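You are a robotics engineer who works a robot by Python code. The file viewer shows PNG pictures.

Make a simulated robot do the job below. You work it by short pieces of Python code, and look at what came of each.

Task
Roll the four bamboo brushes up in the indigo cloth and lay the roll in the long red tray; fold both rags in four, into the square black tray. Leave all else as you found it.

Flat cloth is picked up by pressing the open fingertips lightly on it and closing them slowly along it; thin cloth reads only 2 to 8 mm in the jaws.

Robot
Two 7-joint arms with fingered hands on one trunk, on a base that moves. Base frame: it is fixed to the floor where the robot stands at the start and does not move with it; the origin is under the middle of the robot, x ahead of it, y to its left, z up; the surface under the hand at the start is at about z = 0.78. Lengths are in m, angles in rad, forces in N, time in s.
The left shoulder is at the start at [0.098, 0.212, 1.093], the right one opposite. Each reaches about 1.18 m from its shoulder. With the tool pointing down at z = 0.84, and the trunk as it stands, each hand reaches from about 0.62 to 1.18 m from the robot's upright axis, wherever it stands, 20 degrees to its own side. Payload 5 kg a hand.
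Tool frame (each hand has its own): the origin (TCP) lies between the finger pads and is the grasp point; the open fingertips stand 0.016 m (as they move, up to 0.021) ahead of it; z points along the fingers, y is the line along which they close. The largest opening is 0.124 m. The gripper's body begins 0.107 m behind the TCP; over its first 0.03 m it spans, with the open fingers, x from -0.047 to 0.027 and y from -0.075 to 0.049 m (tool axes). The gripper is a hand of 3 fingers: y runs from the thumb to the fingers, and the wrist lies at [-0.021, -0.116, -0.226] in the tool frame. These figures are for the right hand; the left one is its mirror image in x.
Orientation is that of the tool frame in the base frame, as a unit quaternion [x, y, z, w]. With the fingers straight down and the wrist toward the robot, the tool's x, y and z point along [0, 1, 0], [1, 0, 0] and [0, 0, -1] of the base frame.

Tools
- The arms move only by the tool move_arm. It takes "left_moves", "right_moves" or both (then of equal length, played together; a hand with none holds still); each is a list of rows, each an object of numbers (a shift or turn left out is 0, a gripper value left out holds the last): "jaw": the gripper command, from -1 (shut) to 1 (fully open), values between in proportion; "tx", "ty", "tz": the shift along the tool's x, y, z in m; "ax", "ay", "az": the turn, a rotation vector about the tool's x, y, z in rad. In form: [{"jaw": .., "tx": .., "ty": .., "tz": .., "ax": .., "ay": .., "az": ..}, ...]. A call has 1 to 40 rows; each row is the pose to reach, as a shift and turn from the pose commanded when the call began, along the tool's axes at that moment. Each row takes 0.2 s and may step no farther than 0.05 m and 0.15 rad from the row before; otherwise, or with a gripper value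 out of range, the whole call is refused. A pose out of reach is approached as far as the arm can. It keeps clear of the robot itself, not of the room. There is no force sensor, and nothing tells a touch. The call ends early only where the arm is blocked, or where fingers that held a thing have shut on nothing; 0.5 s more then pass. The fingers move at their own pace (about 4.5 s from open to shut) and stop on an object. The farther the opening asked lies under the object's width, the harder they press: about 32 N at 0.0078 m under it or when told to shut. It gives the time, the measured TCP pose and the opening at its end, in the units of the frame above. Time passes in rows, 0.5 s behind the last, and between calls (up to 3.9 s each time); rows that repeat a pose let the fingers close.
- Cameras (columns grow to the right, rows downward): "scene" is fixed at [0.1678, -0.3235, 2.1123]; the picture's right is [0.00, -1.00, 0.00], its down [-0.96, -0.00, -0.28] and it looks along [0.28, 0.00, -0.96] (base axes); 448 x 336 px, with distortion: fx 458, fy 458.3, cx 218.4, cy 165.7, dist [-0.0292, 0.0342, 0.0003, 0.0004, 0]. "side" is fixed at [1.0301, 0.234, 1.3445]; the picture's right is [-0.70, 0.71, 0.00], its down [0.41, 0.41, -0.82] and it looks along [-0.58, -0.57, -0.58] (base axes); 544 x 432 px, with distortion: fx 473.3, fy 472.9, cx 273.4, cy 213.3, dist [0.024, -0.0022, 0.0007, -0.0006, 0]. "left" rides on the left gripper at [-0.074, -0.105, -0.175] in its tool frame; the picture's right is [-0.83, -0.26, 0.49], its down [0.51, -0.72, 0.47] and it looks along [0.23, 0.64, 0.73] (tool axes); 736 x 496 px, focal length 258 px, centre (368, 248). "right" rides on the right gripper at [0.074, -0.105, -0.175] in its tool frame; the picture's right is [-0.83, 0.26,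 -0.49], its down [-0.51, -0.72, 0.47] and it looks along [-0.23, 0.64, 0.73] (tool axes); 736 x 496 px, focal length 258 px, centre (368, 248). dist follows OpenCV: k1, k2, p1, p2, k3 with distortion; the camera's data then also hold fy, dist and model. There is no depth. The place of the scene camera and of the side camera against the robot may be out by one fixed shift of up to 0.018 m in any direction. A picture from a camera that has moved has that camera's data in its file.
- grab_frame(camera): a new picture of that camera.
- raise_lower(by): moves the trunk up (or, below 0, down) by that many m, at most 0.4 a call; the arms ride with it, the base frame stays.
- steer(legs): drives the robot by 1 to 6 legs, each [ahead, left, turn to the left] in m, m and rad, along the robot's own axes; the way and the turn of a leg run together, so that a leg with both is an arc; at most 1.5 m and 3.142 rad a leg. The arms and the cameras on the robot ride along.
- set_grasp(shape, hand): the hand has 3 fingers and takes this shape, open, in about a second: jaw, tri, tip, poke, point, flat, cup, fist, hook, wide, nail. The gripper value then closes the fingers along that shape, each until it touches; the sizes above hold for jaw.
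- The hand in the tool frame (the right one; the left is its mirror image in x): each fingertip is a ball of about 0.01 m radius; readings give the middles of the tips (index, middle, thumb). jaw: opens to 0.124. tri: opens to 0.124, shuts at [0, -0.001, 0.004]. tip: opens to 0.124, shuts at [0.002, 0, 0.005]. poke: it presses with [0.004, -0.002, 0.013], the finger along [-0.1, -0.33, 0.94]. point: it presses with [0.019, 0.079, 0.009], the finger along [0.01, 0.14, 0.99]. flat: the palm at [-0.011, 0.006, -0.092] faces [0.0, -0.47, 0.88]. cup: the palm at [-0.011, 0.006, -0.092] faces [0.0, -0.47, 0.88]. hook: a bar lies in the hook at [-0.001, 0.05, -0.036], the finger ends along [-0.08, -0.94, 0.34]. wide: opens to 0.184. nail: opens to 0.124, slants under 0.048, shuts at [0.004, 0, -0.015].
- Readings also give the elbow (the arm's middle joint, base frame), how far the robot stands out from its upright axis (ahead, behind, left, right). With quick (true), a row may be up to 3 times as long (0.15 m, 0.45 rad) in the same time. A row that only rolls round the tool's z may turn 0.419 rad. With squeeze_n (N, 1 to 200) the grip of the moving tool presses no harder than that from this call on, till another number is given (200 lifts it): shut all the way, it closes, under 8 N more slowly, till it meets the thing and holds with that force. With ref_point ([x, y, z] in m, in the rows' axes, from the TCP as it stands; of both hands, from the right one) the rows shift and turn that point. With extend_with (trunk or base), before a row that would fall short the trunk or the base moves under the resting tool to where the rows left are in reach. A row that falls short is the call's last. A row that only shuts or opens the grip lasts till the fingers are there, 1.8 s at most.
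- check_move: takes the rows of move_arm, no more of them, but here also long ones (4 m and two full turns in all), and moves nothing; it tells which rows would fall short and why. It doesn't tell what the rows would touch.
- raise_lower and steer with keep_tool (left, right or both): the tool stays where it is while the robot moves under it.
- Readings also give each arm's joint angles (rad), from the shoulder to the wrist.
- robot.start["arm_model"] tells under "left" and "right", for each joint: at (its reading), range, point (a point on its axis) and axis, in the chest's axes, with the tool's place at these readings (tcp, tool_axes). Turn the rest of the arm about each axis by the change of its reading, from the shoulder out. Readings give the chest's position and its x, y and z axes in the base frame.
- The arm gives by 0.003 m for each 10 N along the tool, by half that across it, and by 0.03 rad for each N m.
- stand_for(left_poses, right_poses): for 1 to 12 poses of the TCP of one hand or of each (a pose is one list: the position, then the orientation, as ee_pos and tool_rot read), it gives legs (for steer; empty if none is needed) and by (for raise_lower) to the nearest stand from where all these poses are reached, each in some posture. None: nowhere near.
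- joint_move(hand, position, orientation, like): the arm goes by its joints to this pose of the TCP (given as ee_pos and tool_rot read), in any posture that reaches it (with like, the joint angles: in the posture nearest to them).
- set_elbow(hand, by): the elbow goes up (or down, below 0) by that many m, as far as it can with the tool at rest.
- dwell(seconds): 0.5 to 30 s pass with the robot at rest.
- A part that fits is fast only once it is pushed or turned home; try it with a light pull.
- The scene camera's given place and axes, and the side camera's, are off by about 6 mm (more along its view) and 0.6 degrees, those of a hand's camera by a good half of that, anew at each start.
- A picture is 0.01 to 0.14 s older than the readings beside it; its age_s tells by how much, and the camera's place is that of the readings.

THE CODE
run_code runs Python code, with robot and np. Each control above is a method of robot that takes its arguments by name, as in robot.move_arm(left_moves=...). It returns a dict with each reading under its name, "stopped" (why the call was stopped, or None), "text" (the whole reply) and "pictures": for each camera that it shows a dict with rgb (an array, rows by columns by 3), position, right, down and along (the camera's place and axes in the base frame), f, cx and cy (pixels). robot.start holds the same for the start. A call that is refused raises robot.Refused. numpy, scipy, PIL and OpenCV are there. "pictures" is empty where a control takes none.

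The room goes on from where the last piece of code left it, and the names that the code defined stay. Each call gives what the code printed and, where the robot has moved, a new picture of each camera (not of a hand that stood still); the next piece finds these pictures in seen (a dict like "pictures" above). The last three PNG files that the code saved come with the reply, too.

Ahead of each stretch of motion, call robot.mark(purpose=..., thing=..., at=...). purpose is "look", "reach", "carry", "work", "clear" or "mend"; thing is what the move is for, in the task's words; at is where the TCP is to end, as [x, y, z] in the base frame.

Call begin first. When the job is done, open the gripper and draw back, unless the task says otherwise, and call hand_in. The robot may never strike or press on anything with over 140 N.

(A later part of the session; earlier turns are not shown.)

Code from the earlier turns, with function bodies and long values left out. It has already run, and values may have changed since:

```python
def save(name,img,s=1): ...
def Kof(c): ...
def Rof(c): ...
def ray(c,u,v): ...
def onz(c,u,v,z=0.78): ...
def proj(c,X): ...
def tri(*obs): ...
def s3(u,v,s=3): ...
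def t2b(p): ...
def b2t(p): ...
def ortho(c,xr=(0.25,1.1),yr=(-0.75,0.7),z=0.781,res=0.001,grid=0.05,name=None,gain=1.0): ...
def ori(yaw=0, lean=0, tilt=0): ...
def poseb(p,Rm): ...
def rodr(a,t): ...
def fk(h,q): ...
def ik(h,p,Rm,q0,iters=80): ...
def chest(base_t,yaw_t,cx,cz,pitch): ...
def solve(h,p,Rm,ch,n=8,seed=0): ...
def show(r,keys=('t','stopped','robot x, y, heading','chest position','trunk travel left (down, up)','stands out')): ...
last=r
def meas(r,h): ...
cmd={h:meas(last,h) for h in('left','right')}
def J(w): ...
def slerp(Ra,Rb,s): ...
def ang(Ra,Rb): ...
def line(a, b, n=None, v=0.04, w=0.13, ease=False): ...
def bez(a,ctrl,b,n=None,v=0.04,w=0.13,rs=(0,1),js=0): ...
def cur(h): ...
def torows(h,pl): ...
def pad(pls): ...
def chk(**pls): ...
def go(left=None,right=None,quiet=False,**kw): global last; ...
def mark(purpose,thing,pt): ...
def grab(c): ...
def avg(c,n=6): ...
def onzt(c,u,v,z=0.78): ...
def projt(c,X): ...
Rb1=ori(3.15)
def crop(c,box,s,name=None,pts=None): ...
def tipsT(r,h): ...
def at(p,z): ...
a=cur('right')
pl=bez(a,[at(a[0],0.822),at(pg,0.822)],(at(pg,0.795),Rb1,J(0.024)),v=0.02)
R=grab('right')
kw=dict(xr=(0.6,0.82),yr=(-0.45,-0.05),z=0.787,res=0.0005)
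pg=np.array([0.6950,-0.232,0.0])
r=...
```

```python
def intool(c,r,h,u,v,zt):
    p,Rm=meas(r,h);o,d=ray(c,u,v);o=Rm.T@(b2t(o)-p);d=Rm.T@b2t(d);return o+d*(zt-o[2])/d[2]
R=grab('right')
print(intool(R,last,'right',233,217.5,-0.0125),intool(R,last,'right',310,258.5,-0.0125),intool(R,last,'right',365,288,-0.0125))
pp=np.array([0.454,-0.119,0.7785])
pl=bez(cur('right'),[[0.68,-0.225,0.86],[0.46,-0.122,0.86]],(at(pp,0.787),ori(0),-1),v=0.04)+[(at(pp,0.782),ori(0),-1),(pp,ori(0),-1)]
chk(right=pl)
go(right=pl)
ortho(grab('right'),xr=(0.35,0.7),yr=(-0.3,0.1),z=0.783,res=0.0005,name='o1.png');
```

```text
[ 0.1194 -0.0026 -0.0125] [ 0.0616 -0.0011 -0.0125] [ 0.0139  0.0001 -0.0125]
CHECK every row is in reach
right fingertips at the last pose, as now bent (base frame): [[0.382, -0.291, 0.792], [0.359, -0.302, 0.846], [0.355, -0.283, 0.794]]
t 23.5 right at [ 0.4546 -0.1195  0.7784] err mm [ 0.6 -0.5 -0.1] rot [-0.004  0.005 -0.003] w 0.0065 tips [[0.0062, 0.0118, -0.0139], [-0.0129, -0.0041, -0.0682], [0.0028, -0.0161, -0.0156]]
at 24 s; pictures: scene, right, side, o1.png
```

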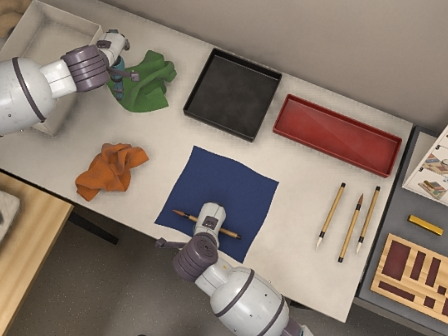

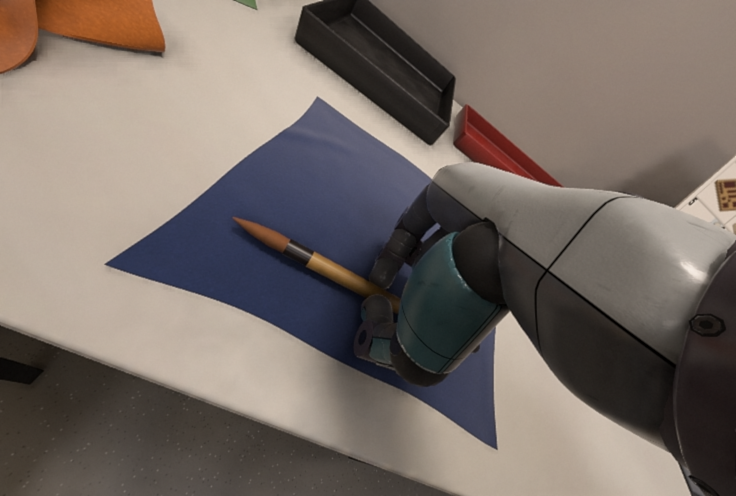

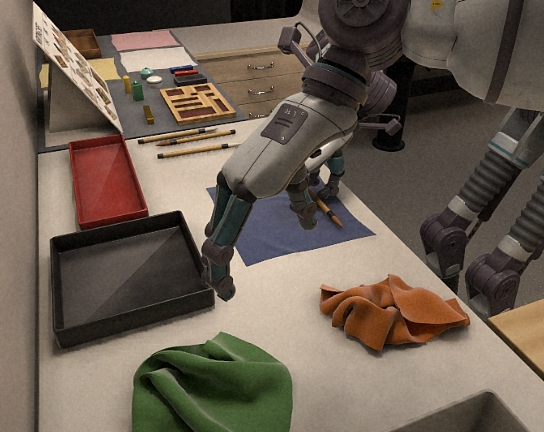

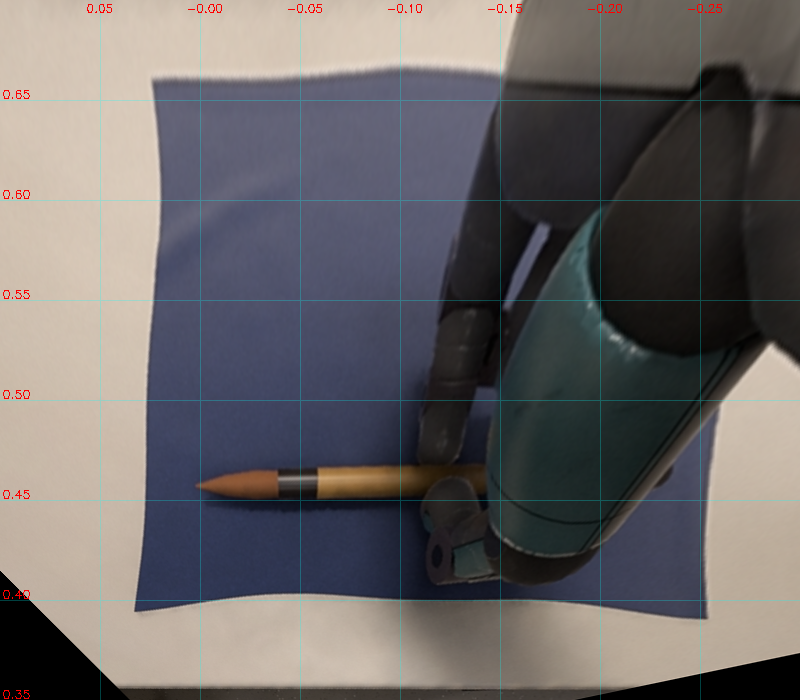

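```python
mark('clear','first bamboo brush',at(pp,0.80))
go(right=[(pp,ori(0),J(0.024))])
b2=np.array([0.628,-0.429,0]);Rb2=ori(87.8)
mark('reach','second bamboo brush',at(b2,0.774))
a=cur('right')
pl=[(at(pp,0.786),ori(0),J(0.024)),(at(pp,0.80),ori(0),J(0.024))]
pl+=bez(pl[-1],[at(pp,0.87),at(b2,0.87)],(at(b2,0.805),Rb2,J(0.024)),v=0.04,rs=(0.03,0.92),w=0.14)
chk(right=pl)
go(right=pl)
R=grab('right');ortho(R,xr=(0.45,0.8),yr=(-0.62,-0.3),z=0.785,res=0.0005,name='o1.png');print(tipsT(last,'right'))
```

```text
t 25.1 right at [ 0.4543 -0.1194  0.7784] err mm [ 0.3 -0.4 -0.1] rot [-0.004  0.005 -0.003] w 0.0237 tips [[0.0047, 0.0219, -0.0131], [-0.0126, -0.0034, -0.0574], [0.0026, -0.0227, -0.0161]]
CHECK every row is in reach
right fingertips at the last pose, as now bent (base frame): [[0.408, -0.623, 0.819], [0.413, -0.655, 0.862], [0.391, -0.665, 0.821]]
t 29.2 right at [ 0.6284 -0.4298  0.8051] err mm [ 0.4 -0.8  0.1] rot [-0.001  0.004 -0.   ] w 0.0241 tips [[0.0047, 0.0219, -0.0131], [-0.0126, -0.0034, -0.0574], [0.0026, -0.0227, -0.0161]]
[[ 0.6246 -0.4078  0.8182]
 [ 0.641  -0.4337  0.8625]
 [ 0.6249 -0.4524  0.8212]]
at 29 s; pictures: scene, right, side, o1.png
```

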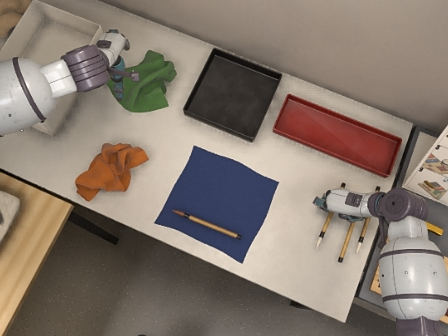

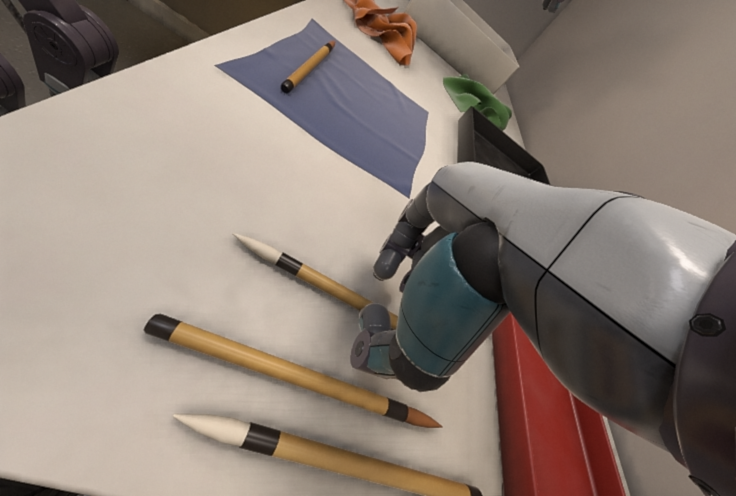

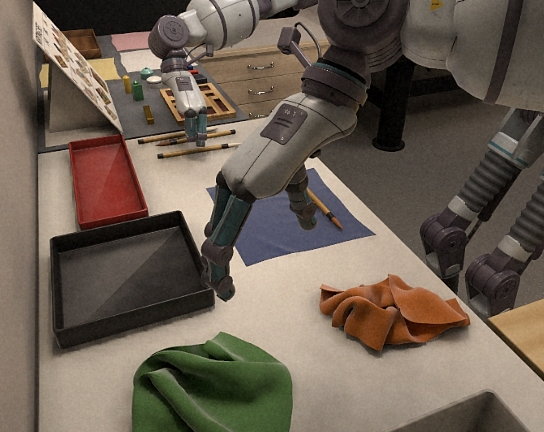

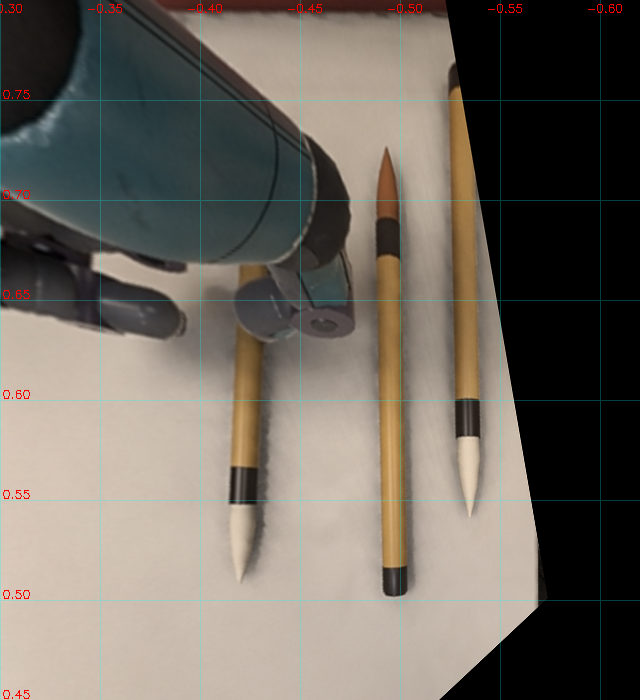

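```python
def nail_down(p,Rm,w,z0=0.7745):
    r=go(right=line(cur('right'),(at(p,z0),Rm,J(w)),n=4,ease=True))
    z=z0
    while meas(r,'right')[0][2]-z<0.0005 and z>0.769:
        z-=0.0015;r=go(right=[(at(p,z),Rm,J(w))])
    return z
b2=np.array([0.628,-0.4255,0])
z=nail_down(b2,Rb2,0.024,0.773)
crop(grab('right'),(220,200,480,420),3,'a.png',tipsT(last,'right'))
print(z)
```

```text
t 30.4 right at [ 0.6285 -0.4256  0.7743] err mm [ 0.5 -0.1  1.3] rot [-0.001  0.004 -0.   ] w 0.0243 tips [[0.0046, 0.0208, -0.0153], [-0.0126, -0.0034, -0.0574], [0.0026, -0.0227, -0.0161]]
0.773
at 30 s; pictures: scene, right, side, a.png
```

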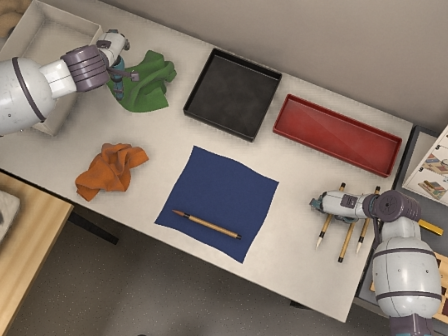

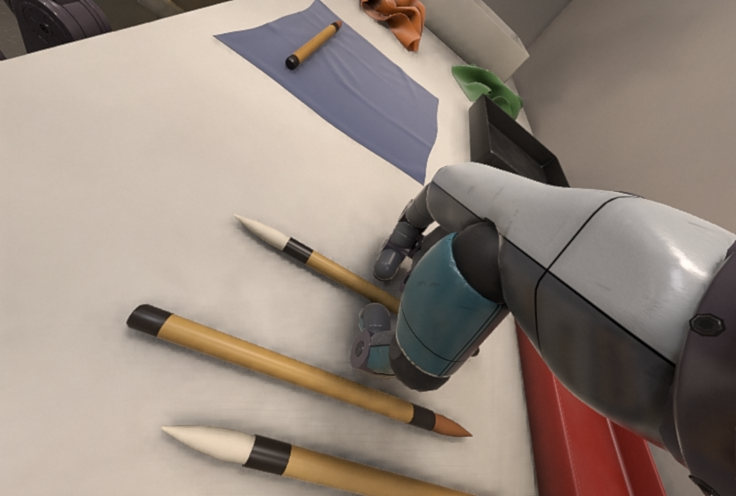

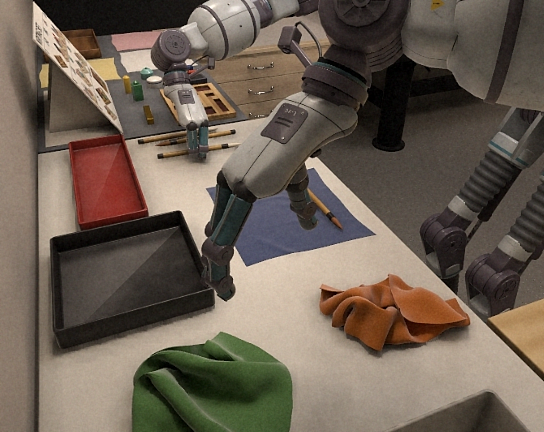

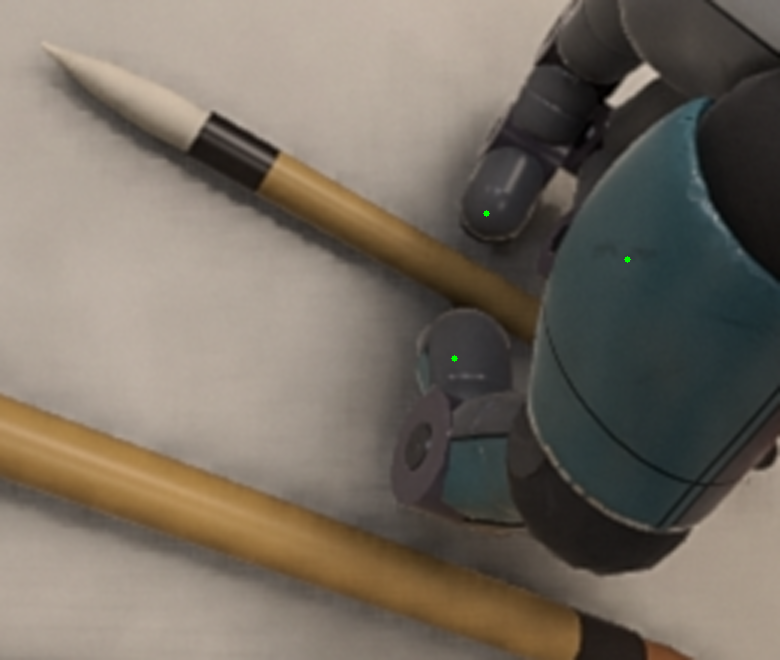

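```python
def nail_take(p,Rm,z,name,dest):
    r=go(right=[(at(p,z+0.0005),Rm,-1)]*2,squeeze_n=5)
    if r['right_width']<0.004: print('EMPTY');return False
    mark('carry',name,dest)
    pl=[(at(p,z+0.008*i),Rm,-1) for i in range(1,4)]
    pl+=bez(pl[-1],[at(p,0.875),at(dest,0.875)],(at(dest,dest[2]+0.012),ori(0),-1),v=0.04,rs=(0.08,0.9),w=0.14)+[(at(dest,dest[2]+0.004),ori(0),-1),(np.array(dest),ori(0),-1)]
    go(right=pl);return True
pp=np.array([0.4685,-0.119,0.7885])
nail_take(b2,Rb2,z,'second bamboo brush',pp)
R=grab('right');ortho(R,xr=(0.35,0.6),yr=(-0.3,0.1),z=0.786,res=0.0005,name='o1.png');crop(R,(200,180,500,420),3,'a.png',tipsT(last,'right'));
```

```text
t 32.2 right at [ 0.6286 -0.426   0.7741] err mm [ 0.6 -0.5  0.6] rot [-0.003  0.004 -0.   ] w 0.0072 tips [[0.0049, 0.0106, -0.0158], [-0.0132, -0.0044, -0.0665], [0.0026, -0.0171, -0.0166]]
t 36.9 right at [ 0.469  -0.1188  0.7886] err mm [0.5 0.2 0.1] rot [0.004 0.002 0.002] w 0.0064 tips [[0.0049, 0.0106, -0.0158], [-0.0129, -0.0036, -0.068], [0.0032, -0.0161, -0.0171]]
at 37 s; pictures: scene, right, side, o1.png, a.png
```

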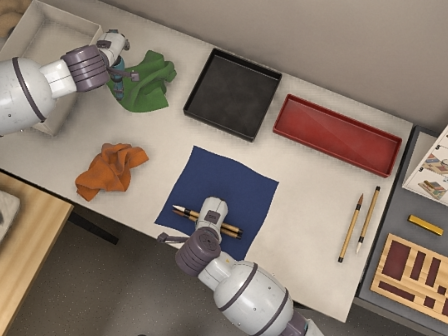

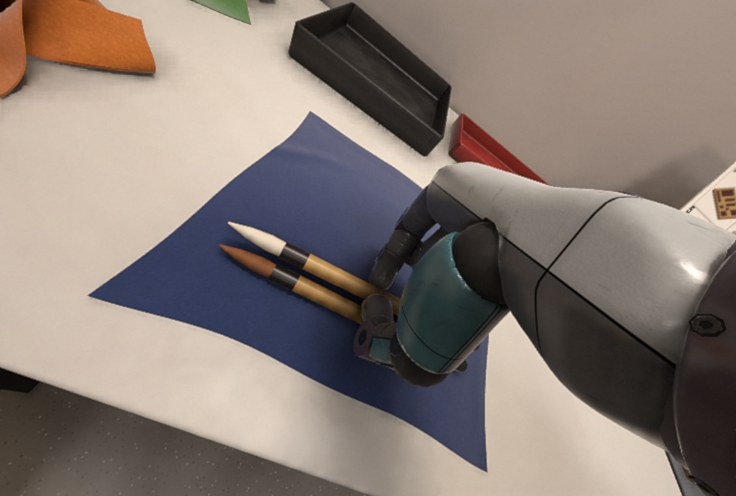

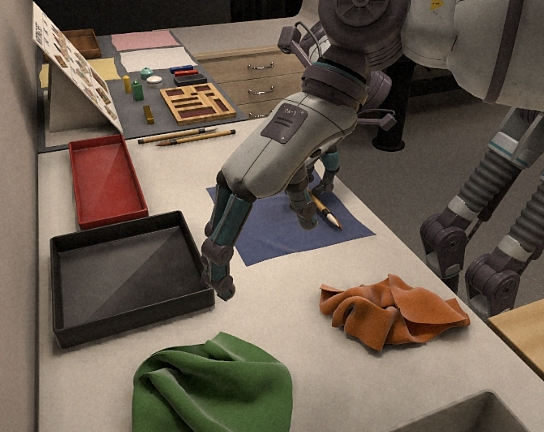

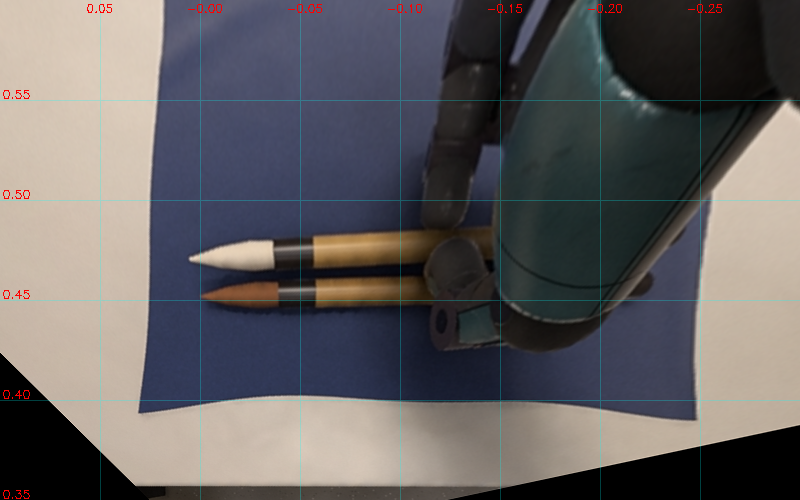

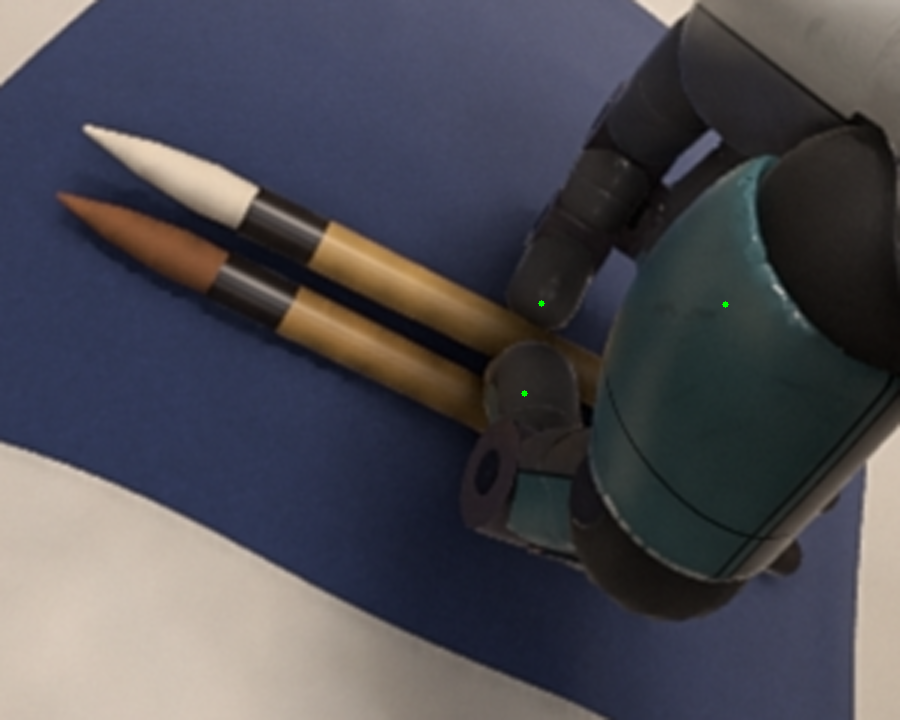

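```python
def nail_leave(pp,nxt,Rn,w,name,name2):
    mark('clear',name,at(pp,0.81))
    go(right=[(pp,ori(0),J(0.020))])
    mark('reach',name2,at(nxt,0.774))
    pl=[(at(pp,pp[2]+0.01),ori(0),J(w))]
    pl+=bez(pl[-1],[at(pp,0.87),at(nxt,0.87)],(at(nxt,0.80),Rn,J(w)),v=0.04,rs=(0.03,0.92),w=0.14)
    go(right=pl)
b3=np.array([0.580,-0.4935,0]);Rb3=ori(91)
nail_leave(pp,b3,Rb3,0.020,'second bamboo brush','third bamboo brush')
R=grab('right');ortho(R,xr=(0.45,0.8),yr=(-0.62,-0.3),z=0.785,res=0.0005,name='o1.png');print(tipsT(last,'right'))
ortho(avg('scene'),xr=(0.35,0.7),yr=(-0.3,0.1),z=0.786,res=0.0005,name='o2.png');
```

```text
t 38.2 right at [ 0.469  -0.119   0.7886] err mm [0.5 0.  0.1] rot [0.004 0.002 0.002] w 0.0202 tips [[0.0041, 0.0198, -0.0147], [-0.0128, -0.0051, -0.0586], [0.0033, -0.0212, -0.0173]]
t 42.4 right at [ 0.5808 -0.4939  0.7995] err mm [ 0.8 -0.4 -0.5] rot [-0.     0.002  0.003] w 0.0205 tips [[0.0041, 0.0198, -0.0147], [-0.014, -0.0038, -0.0567], [0.0033, -0.0212, -0.0173]]
[[ 0.5763 -0.4742  0.8142]
 [ 0.595  -0.4974  0.8562]
 [ 0.5779 -0.5152  0.8168]]
at 42 s; pictures: scene, right, side, o1.png, o2.png
```

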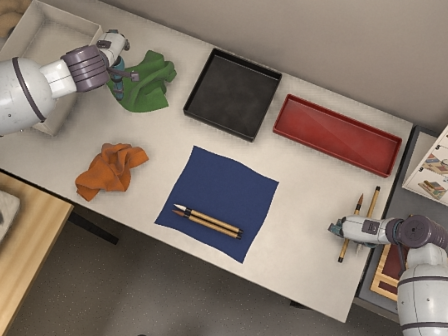

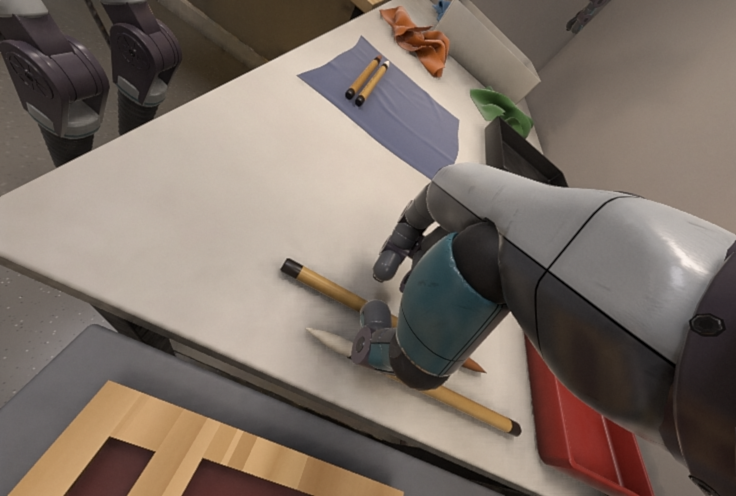

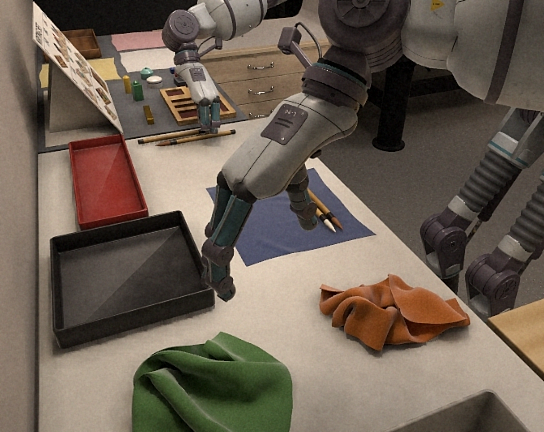

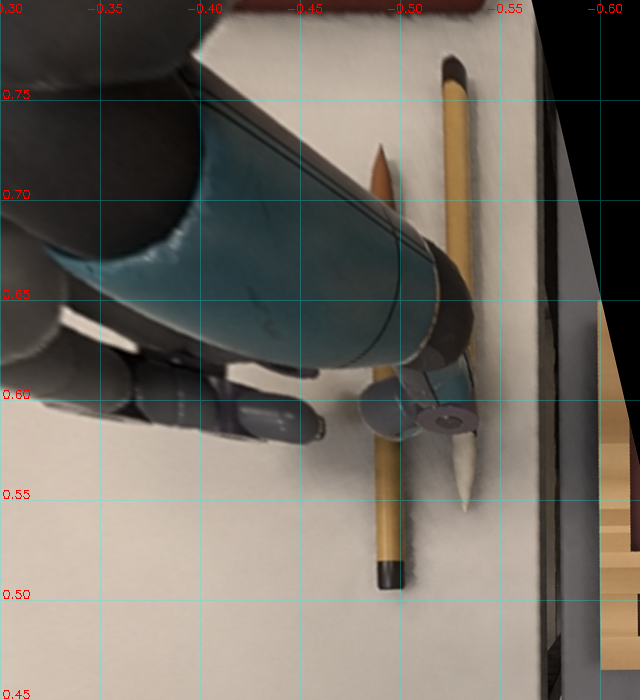

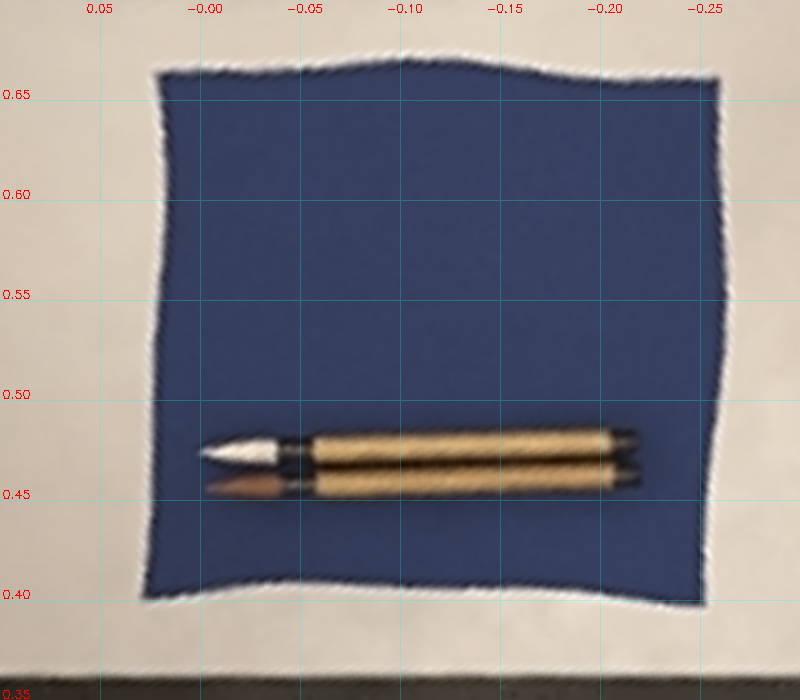

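```python
b3=np.array([0.579,-0.4903,0])
z=nail_down(b3,Rb3,0.020,0.773)
crop(grab('right'),(220,200,540,450),3,'a.png',tipsT(last,'right'));print(z)
```

```text
t 43.8 right at [ 0.5799 -0.4897  0.7791] err mm [0.9 0.6 6.1] rot [-0.012 -0.001  0.003] w 0.0204 tips [[0.0041, 0.0198, -0.0147], [-0.014, -0.0038, -0.0567], [0.0028, -0.0193, -0.0171]]
0.773
at 44 s; pictures: scene, right, side, a.png
```

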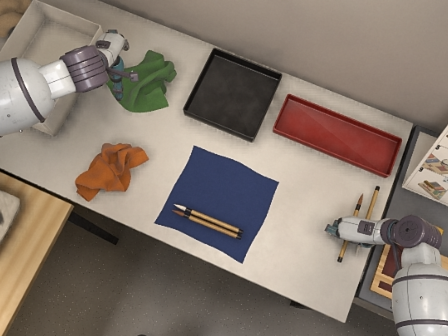

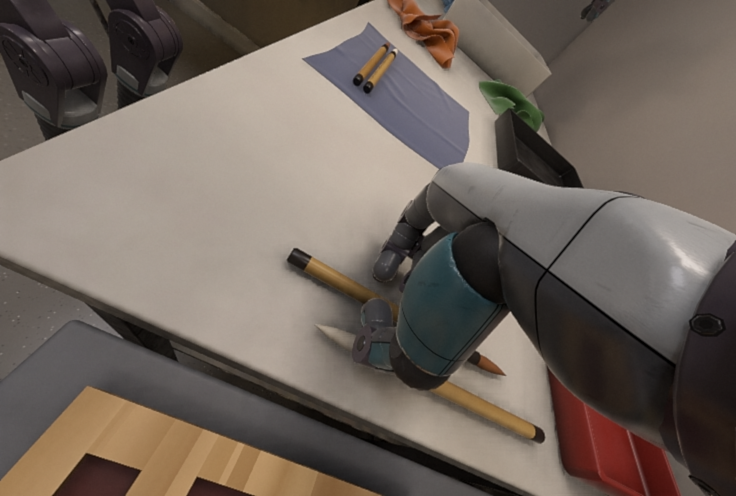

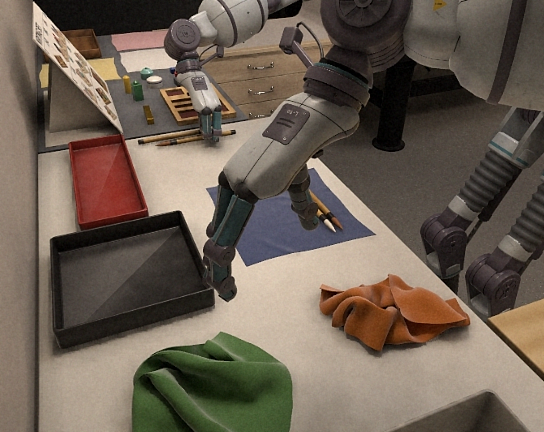

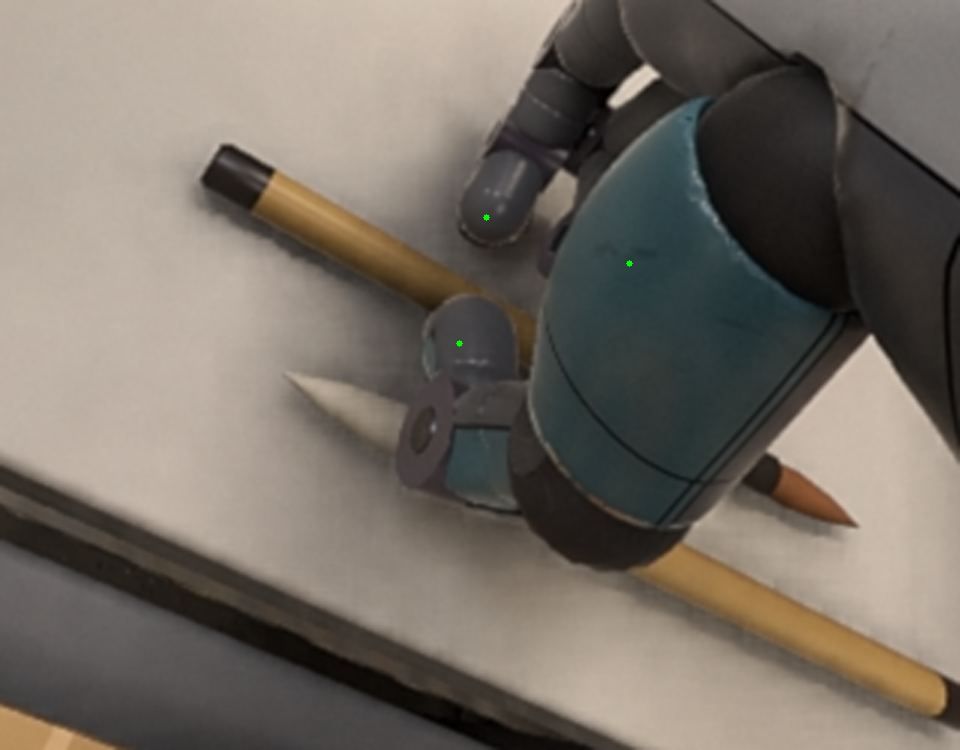

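```python
b3n=np.array([0.536,-0.4925,0])
mark('mend','third bamboo brush',at(b3n,0.774))
pl=bez(cur('right'),[at(b3,0.797),at(b3n,0.797)],(at(b3n,0.7735),Rb3,J(0.020)),n=6)
r=go(right=pl)
crop(grab('right'),(220,200,540,450),3,'a.png',tipsT(last,'right'));
```

```text
t 45.5 right at [ 0.5367 -0.4929  0.7746] err mm [ 0.7 -0.4  1.1] rot [-0.002  0.002  0.003] w 0.0215 tips [[0.0041, 0.0198, -0.0147], [-0.014, -0.0038, -0.0567], [0.0031, -0.0205, -0.0167]]
at 46 s; pictures: scene, right, side, a.png
```

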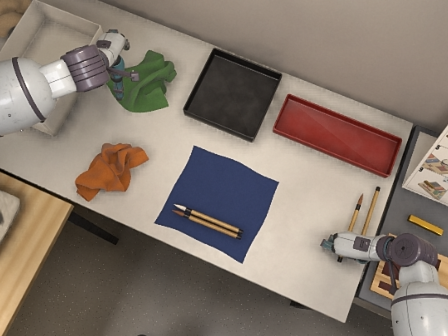

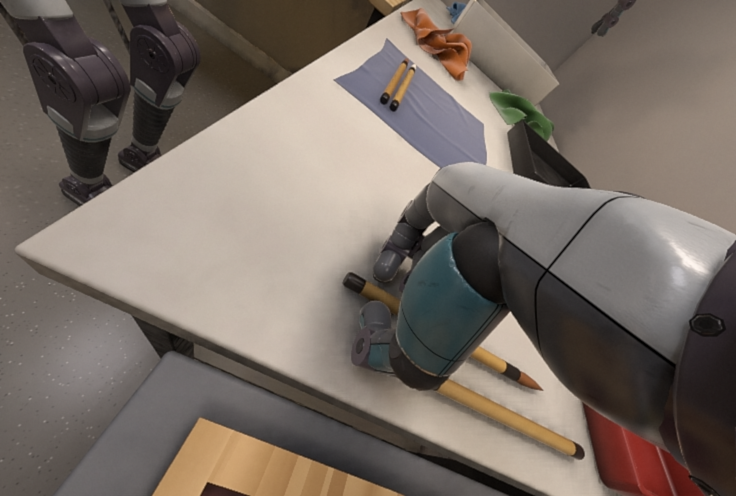

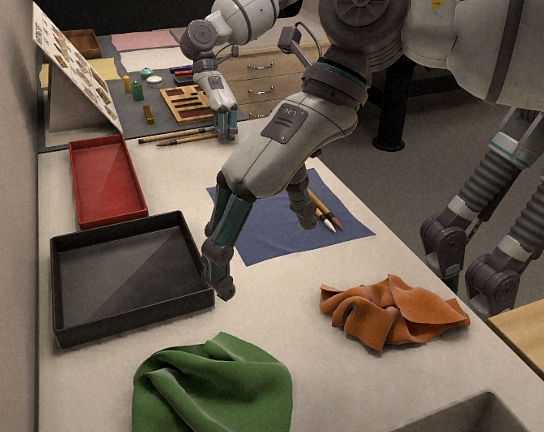

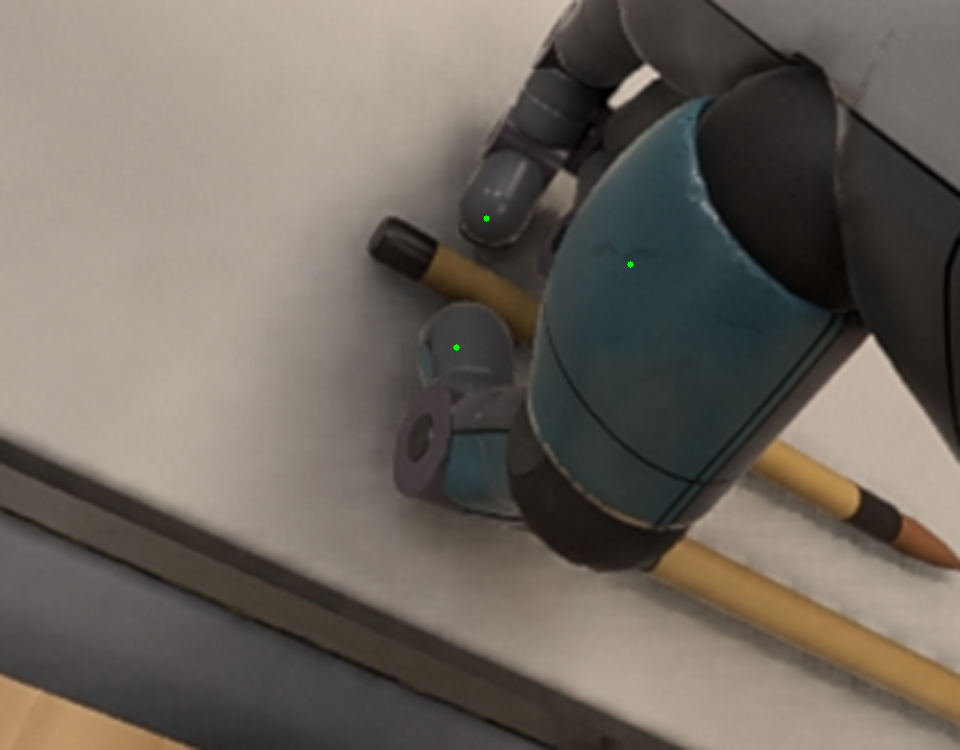

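```python
mark('reach','third bamboo brush',at(b3n,0.774))
go(right=[(at(b3n,0.774),Rb3,-1)]*2,squeeze_n=7)
mark('carry','third bamboo brush',[0.485,-0.035,0.7885])
go(right=[(at(b3n,0.774+0.008*i),Rb3,-1) for i in range(1,4)])
crop(grab('right'),(300,200,620,480),3,'a.png',tipsT(last,'right'));crop(grab('side'),(130,80,270,180),7,'b.png');
```

```text
t 47.4 right at [ 0.5364 -0.4928  0.7743] err mm [ 0.4 -0.3  0.3] rot [-0.002  0.002  0.003] w 0.0069 tips [[0.0057, 0.0122, -0.0147], [-0.0127, -0.005, -0.0683], [0.0033, -0.0149, -0.0171]]
t 48.4 right at [ 0.5362 -0.4928  0.7986] err mm [ 0.2 -0.3  0.6] rot [-0.002  0.002  0.005] w 0.0056 tips [[0.0055, 0.0119, -0.014], [-0.0127, -0.0028, -0.0715], [0.0033, -0.0149, -0.0171]]
at 48 s; pictures: scene, right, side, a.png, b.png
```

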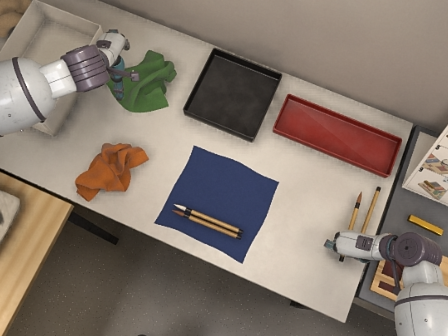

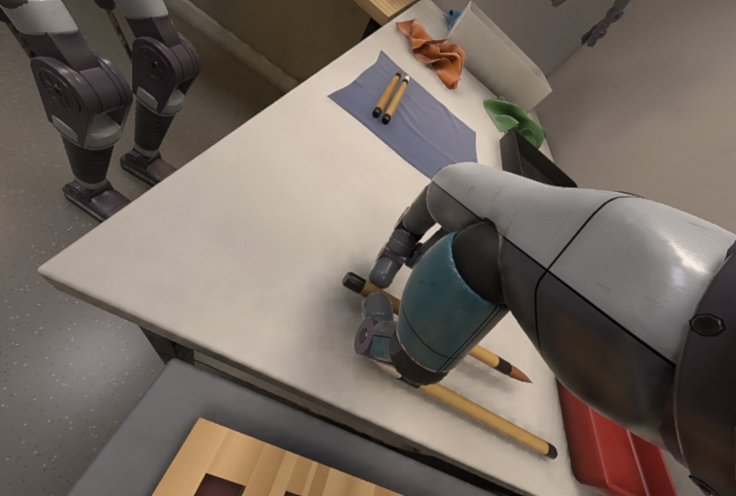

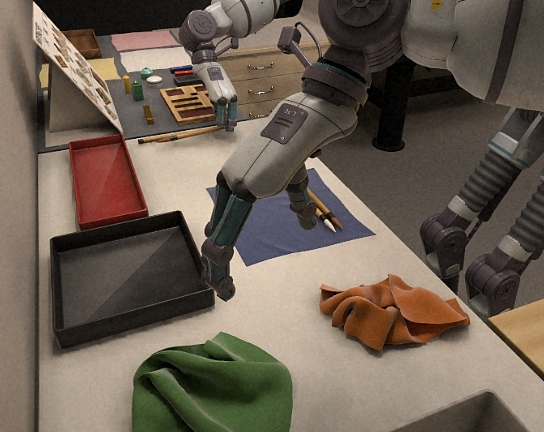

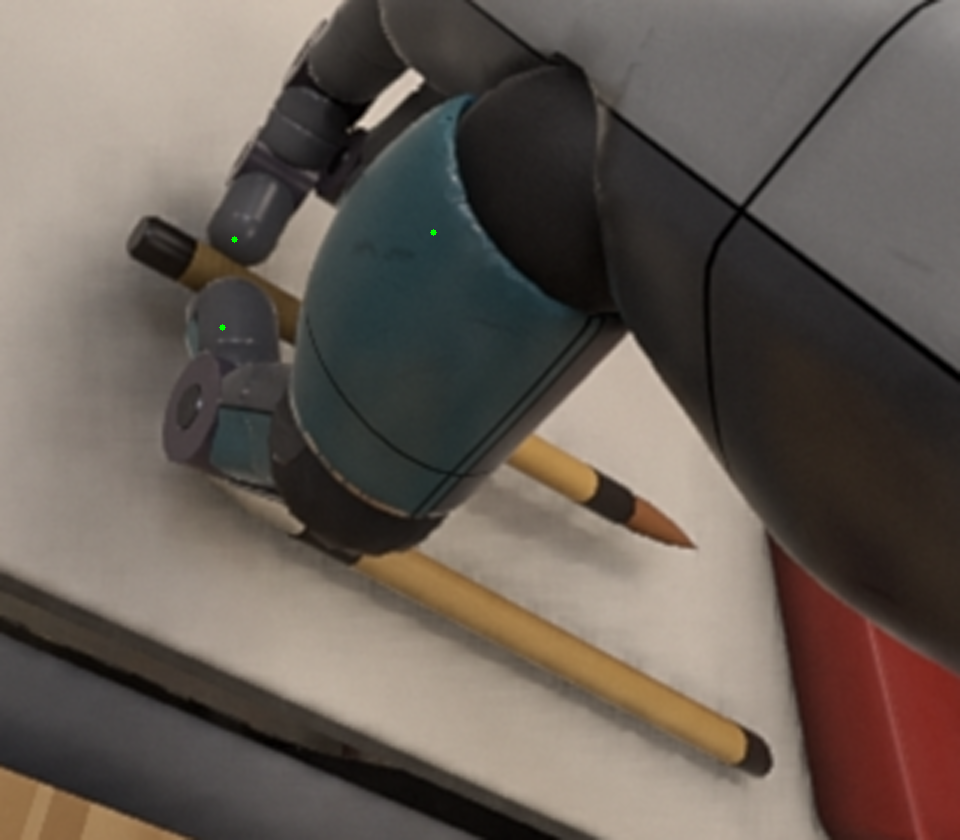

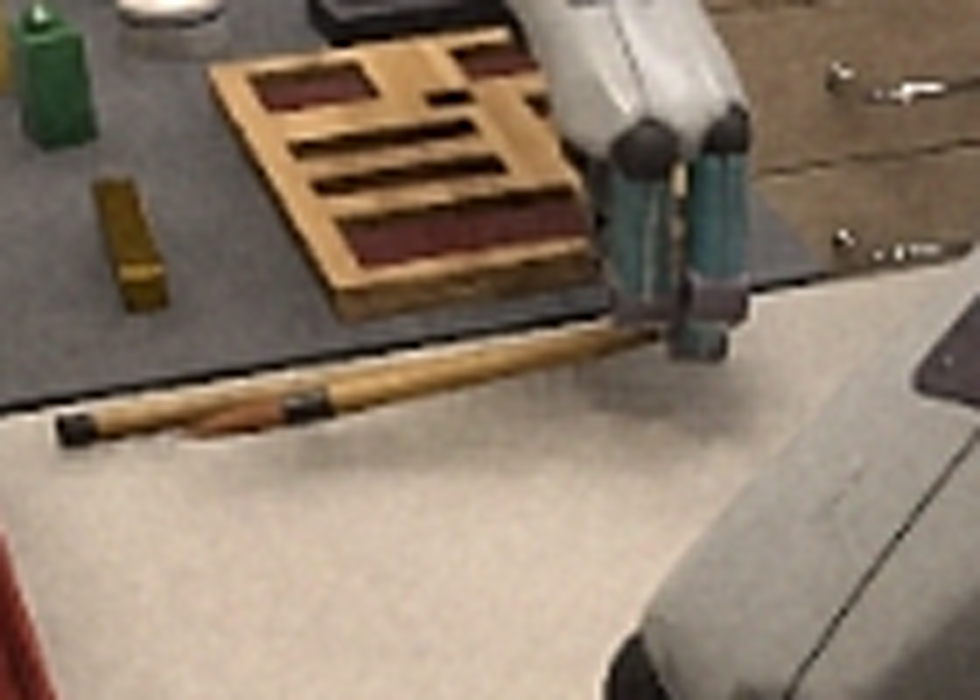

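```python
R=grab('right');D=grab('side');S=grab('scene')
crop(R,(300,200,620,480),3,'a.png');crop(D,(130,80,270,180),7,'b.png')
X,e=tri((R,300+695/3,200+547/3),(D,130+183/7-0.5,80+436/7-0.5));print(b2t(X),e)
```

```text
[ 0.7245 -0.4838  0.8025] [0.0002, 0.0002]
at 48 s; pictures: a.png, b.png
```

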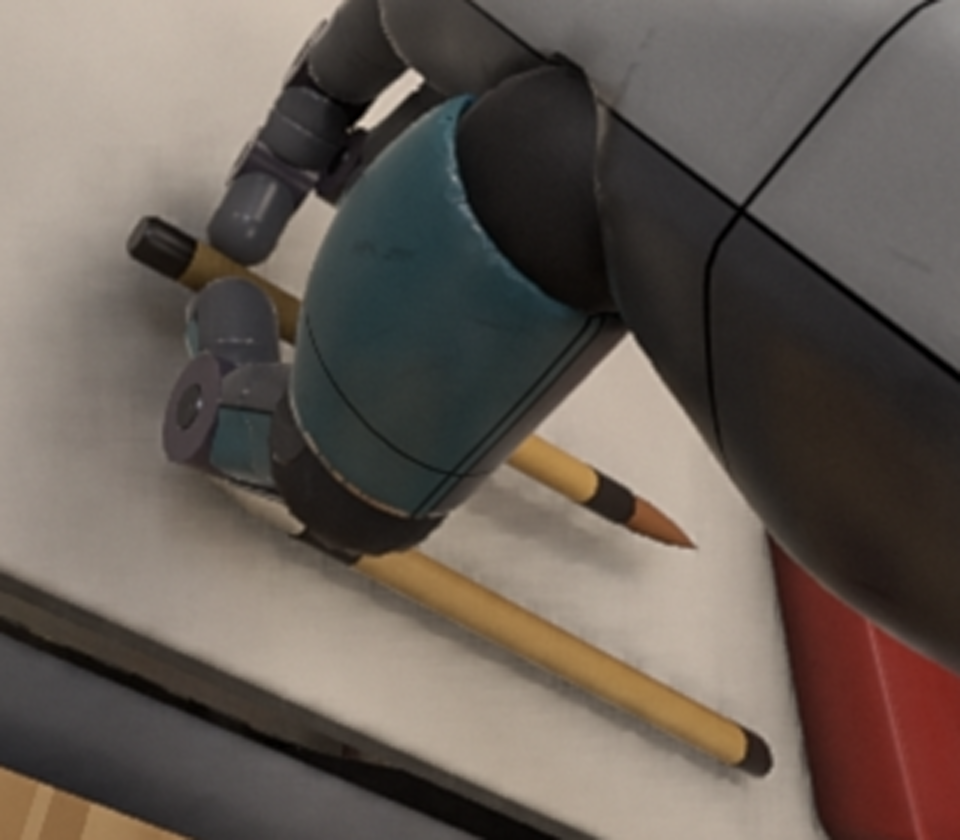

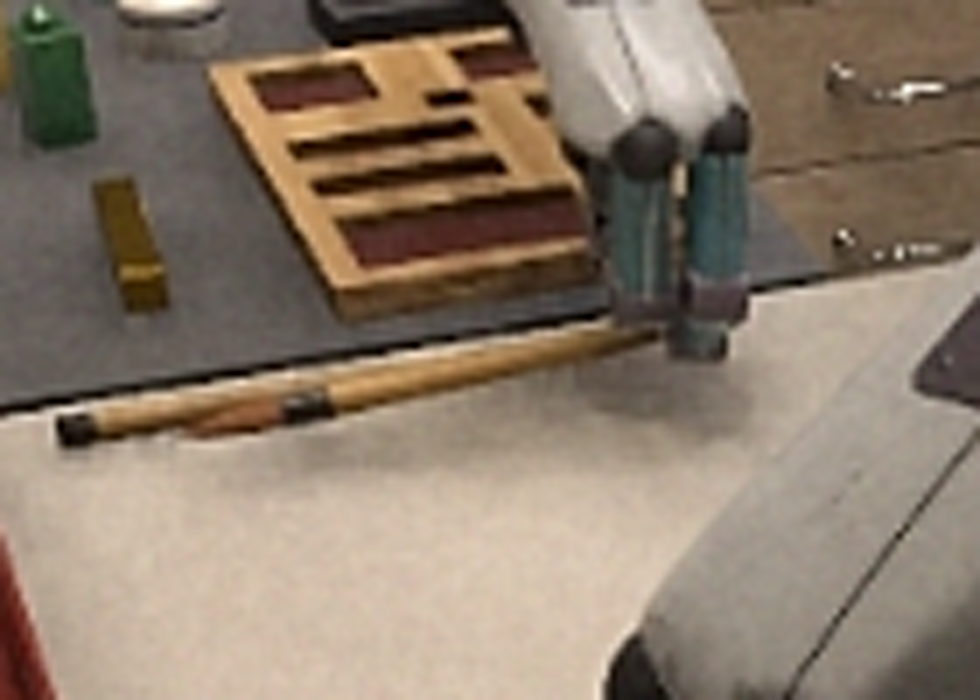

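```python
pp=np.array([0.4850,-0.032,0.7885])
pl=bez(cur('right'),[at(b3n,0.89),at(pp,0.89)],(at(pp,0.802),ori(0),-1),v=0.04,rs=(0.06,0.88),w=0.13)+[(at(pp,0.793),ori(0),-1),(pp,ori(0),-1)]
chk(right=pl)
go(right=pl)
R=grab('right');ortho(avg('scene'),xr=(0.35,0.6),yr=(-0.3,0.1),z=0.786,res=0.0005,name='o1.png');crop(R,(300,200,620,480),3,'a.png',tipsT(last,'right'));
```

```text
CHECK every row is in reach
right fingertips at the last pose, as now bent (base frame): [[0.445, -0.224, 0.802], [0.424, -0.235, 0.859], [0.419, -0.216, 0.805]]
t 53.0 right at [ 0.4859 -0.0326  0.7882] err mm [ 0.9 -0.6 -0.3] rot [0.002 0.006 0.002] w 0.0064 tips [[0.0067, 0.0129, -0.0152], [-0.0127, -0.0028, -0.0715], [0.0035, -0.0156, -0.0155]]
at 53 s; pictures: scene, right, side, o1.png, a.png
```

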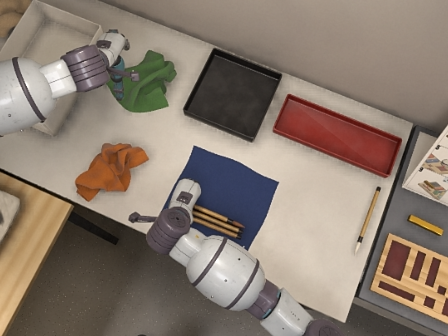

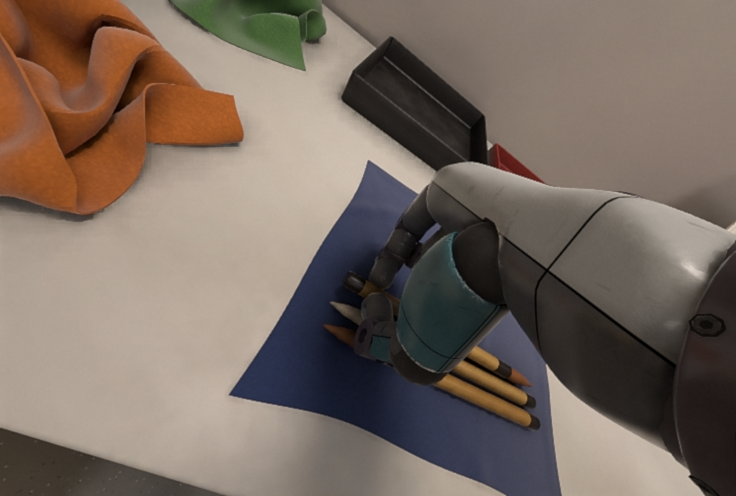

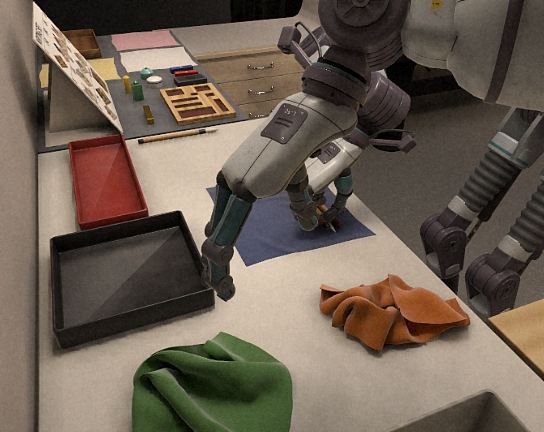

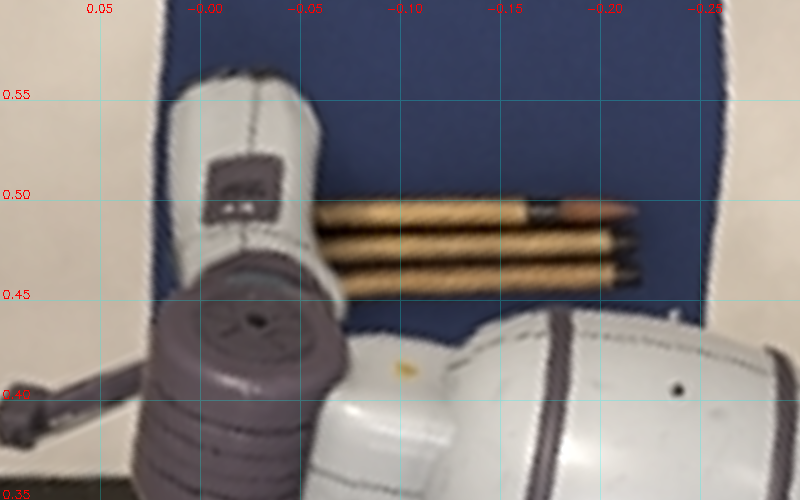

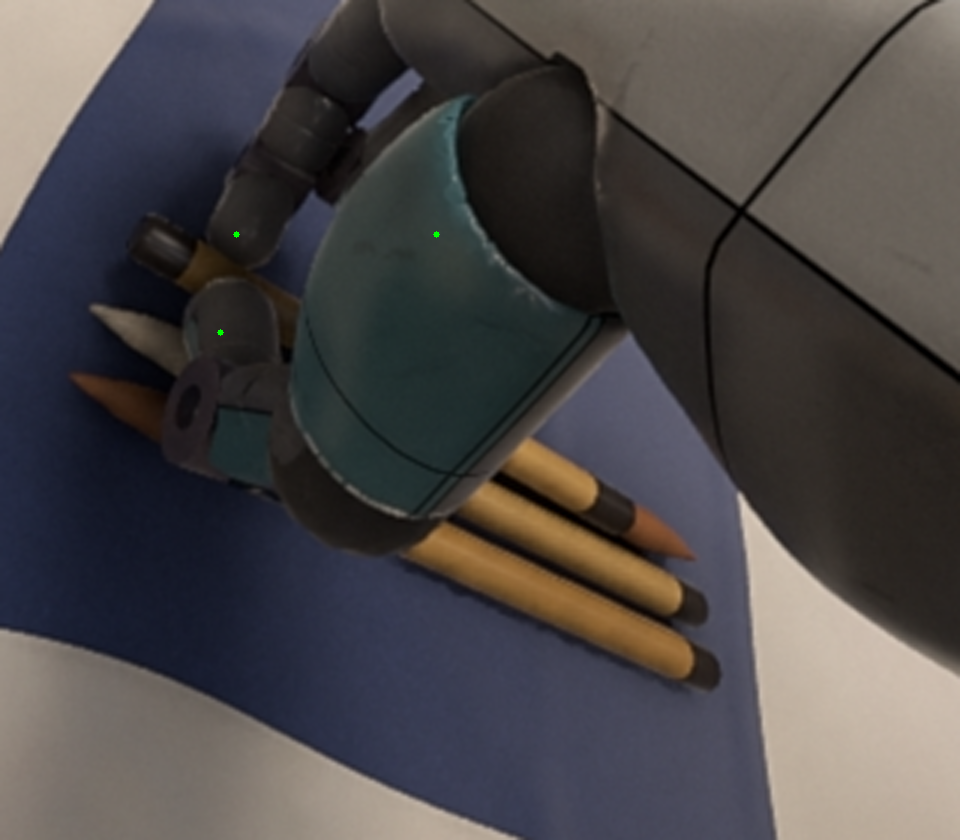

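```python
b4=np.array([0.664,-0.5295,0]);Rb4=ori(91.2)
nail_leave(pp,b4,Rb4,0.022,'third bamboo brush','fourth bamboo brush')
R=grab('right');ortho(R,xr=(0.45,0.8),yr=(-0.65,-0.3),z=0.785,res=0.0005,name='o1.png');print(tipsT(last,'right'))
ortho(avg('scene'),xr=(0.35,0.7),yr=(-0.3,0.1),z=0.786,res=0.0005,name='o2.png');
```

```text
t 54.4 right at [ 0.4857 -0.0324  0.7877] err mm [ 0.7 -0.4 -0.8] rot [0.002 0.006 0.003] w 0.0196 tips [[0.0055, 0.0201, -0.0153], [-0.0141, -0.004, -0.0585], [0.003, -0.0207, -0.0161]]
t 58.7 right at [ 0.6649 -0.5298  0.8004] err mm [ 0.9 -0.3  0.4] rot [ 0.003  0.005 -0.005] w 0.0215 tips [[0.0052, 0.0209, -0.0147], [-0.0129, -0.0035, -0.0576], [0.0029, -0.0218, -0.0159]]
[[ 0.6595 -0.509   0.8152]
 [ 0.6782 -0.5332  0.8579]
 [ 0.6625 -0.5517  0.8162]]
at 59 s; pictures: scene, right, side, o1.png, o2.png
```

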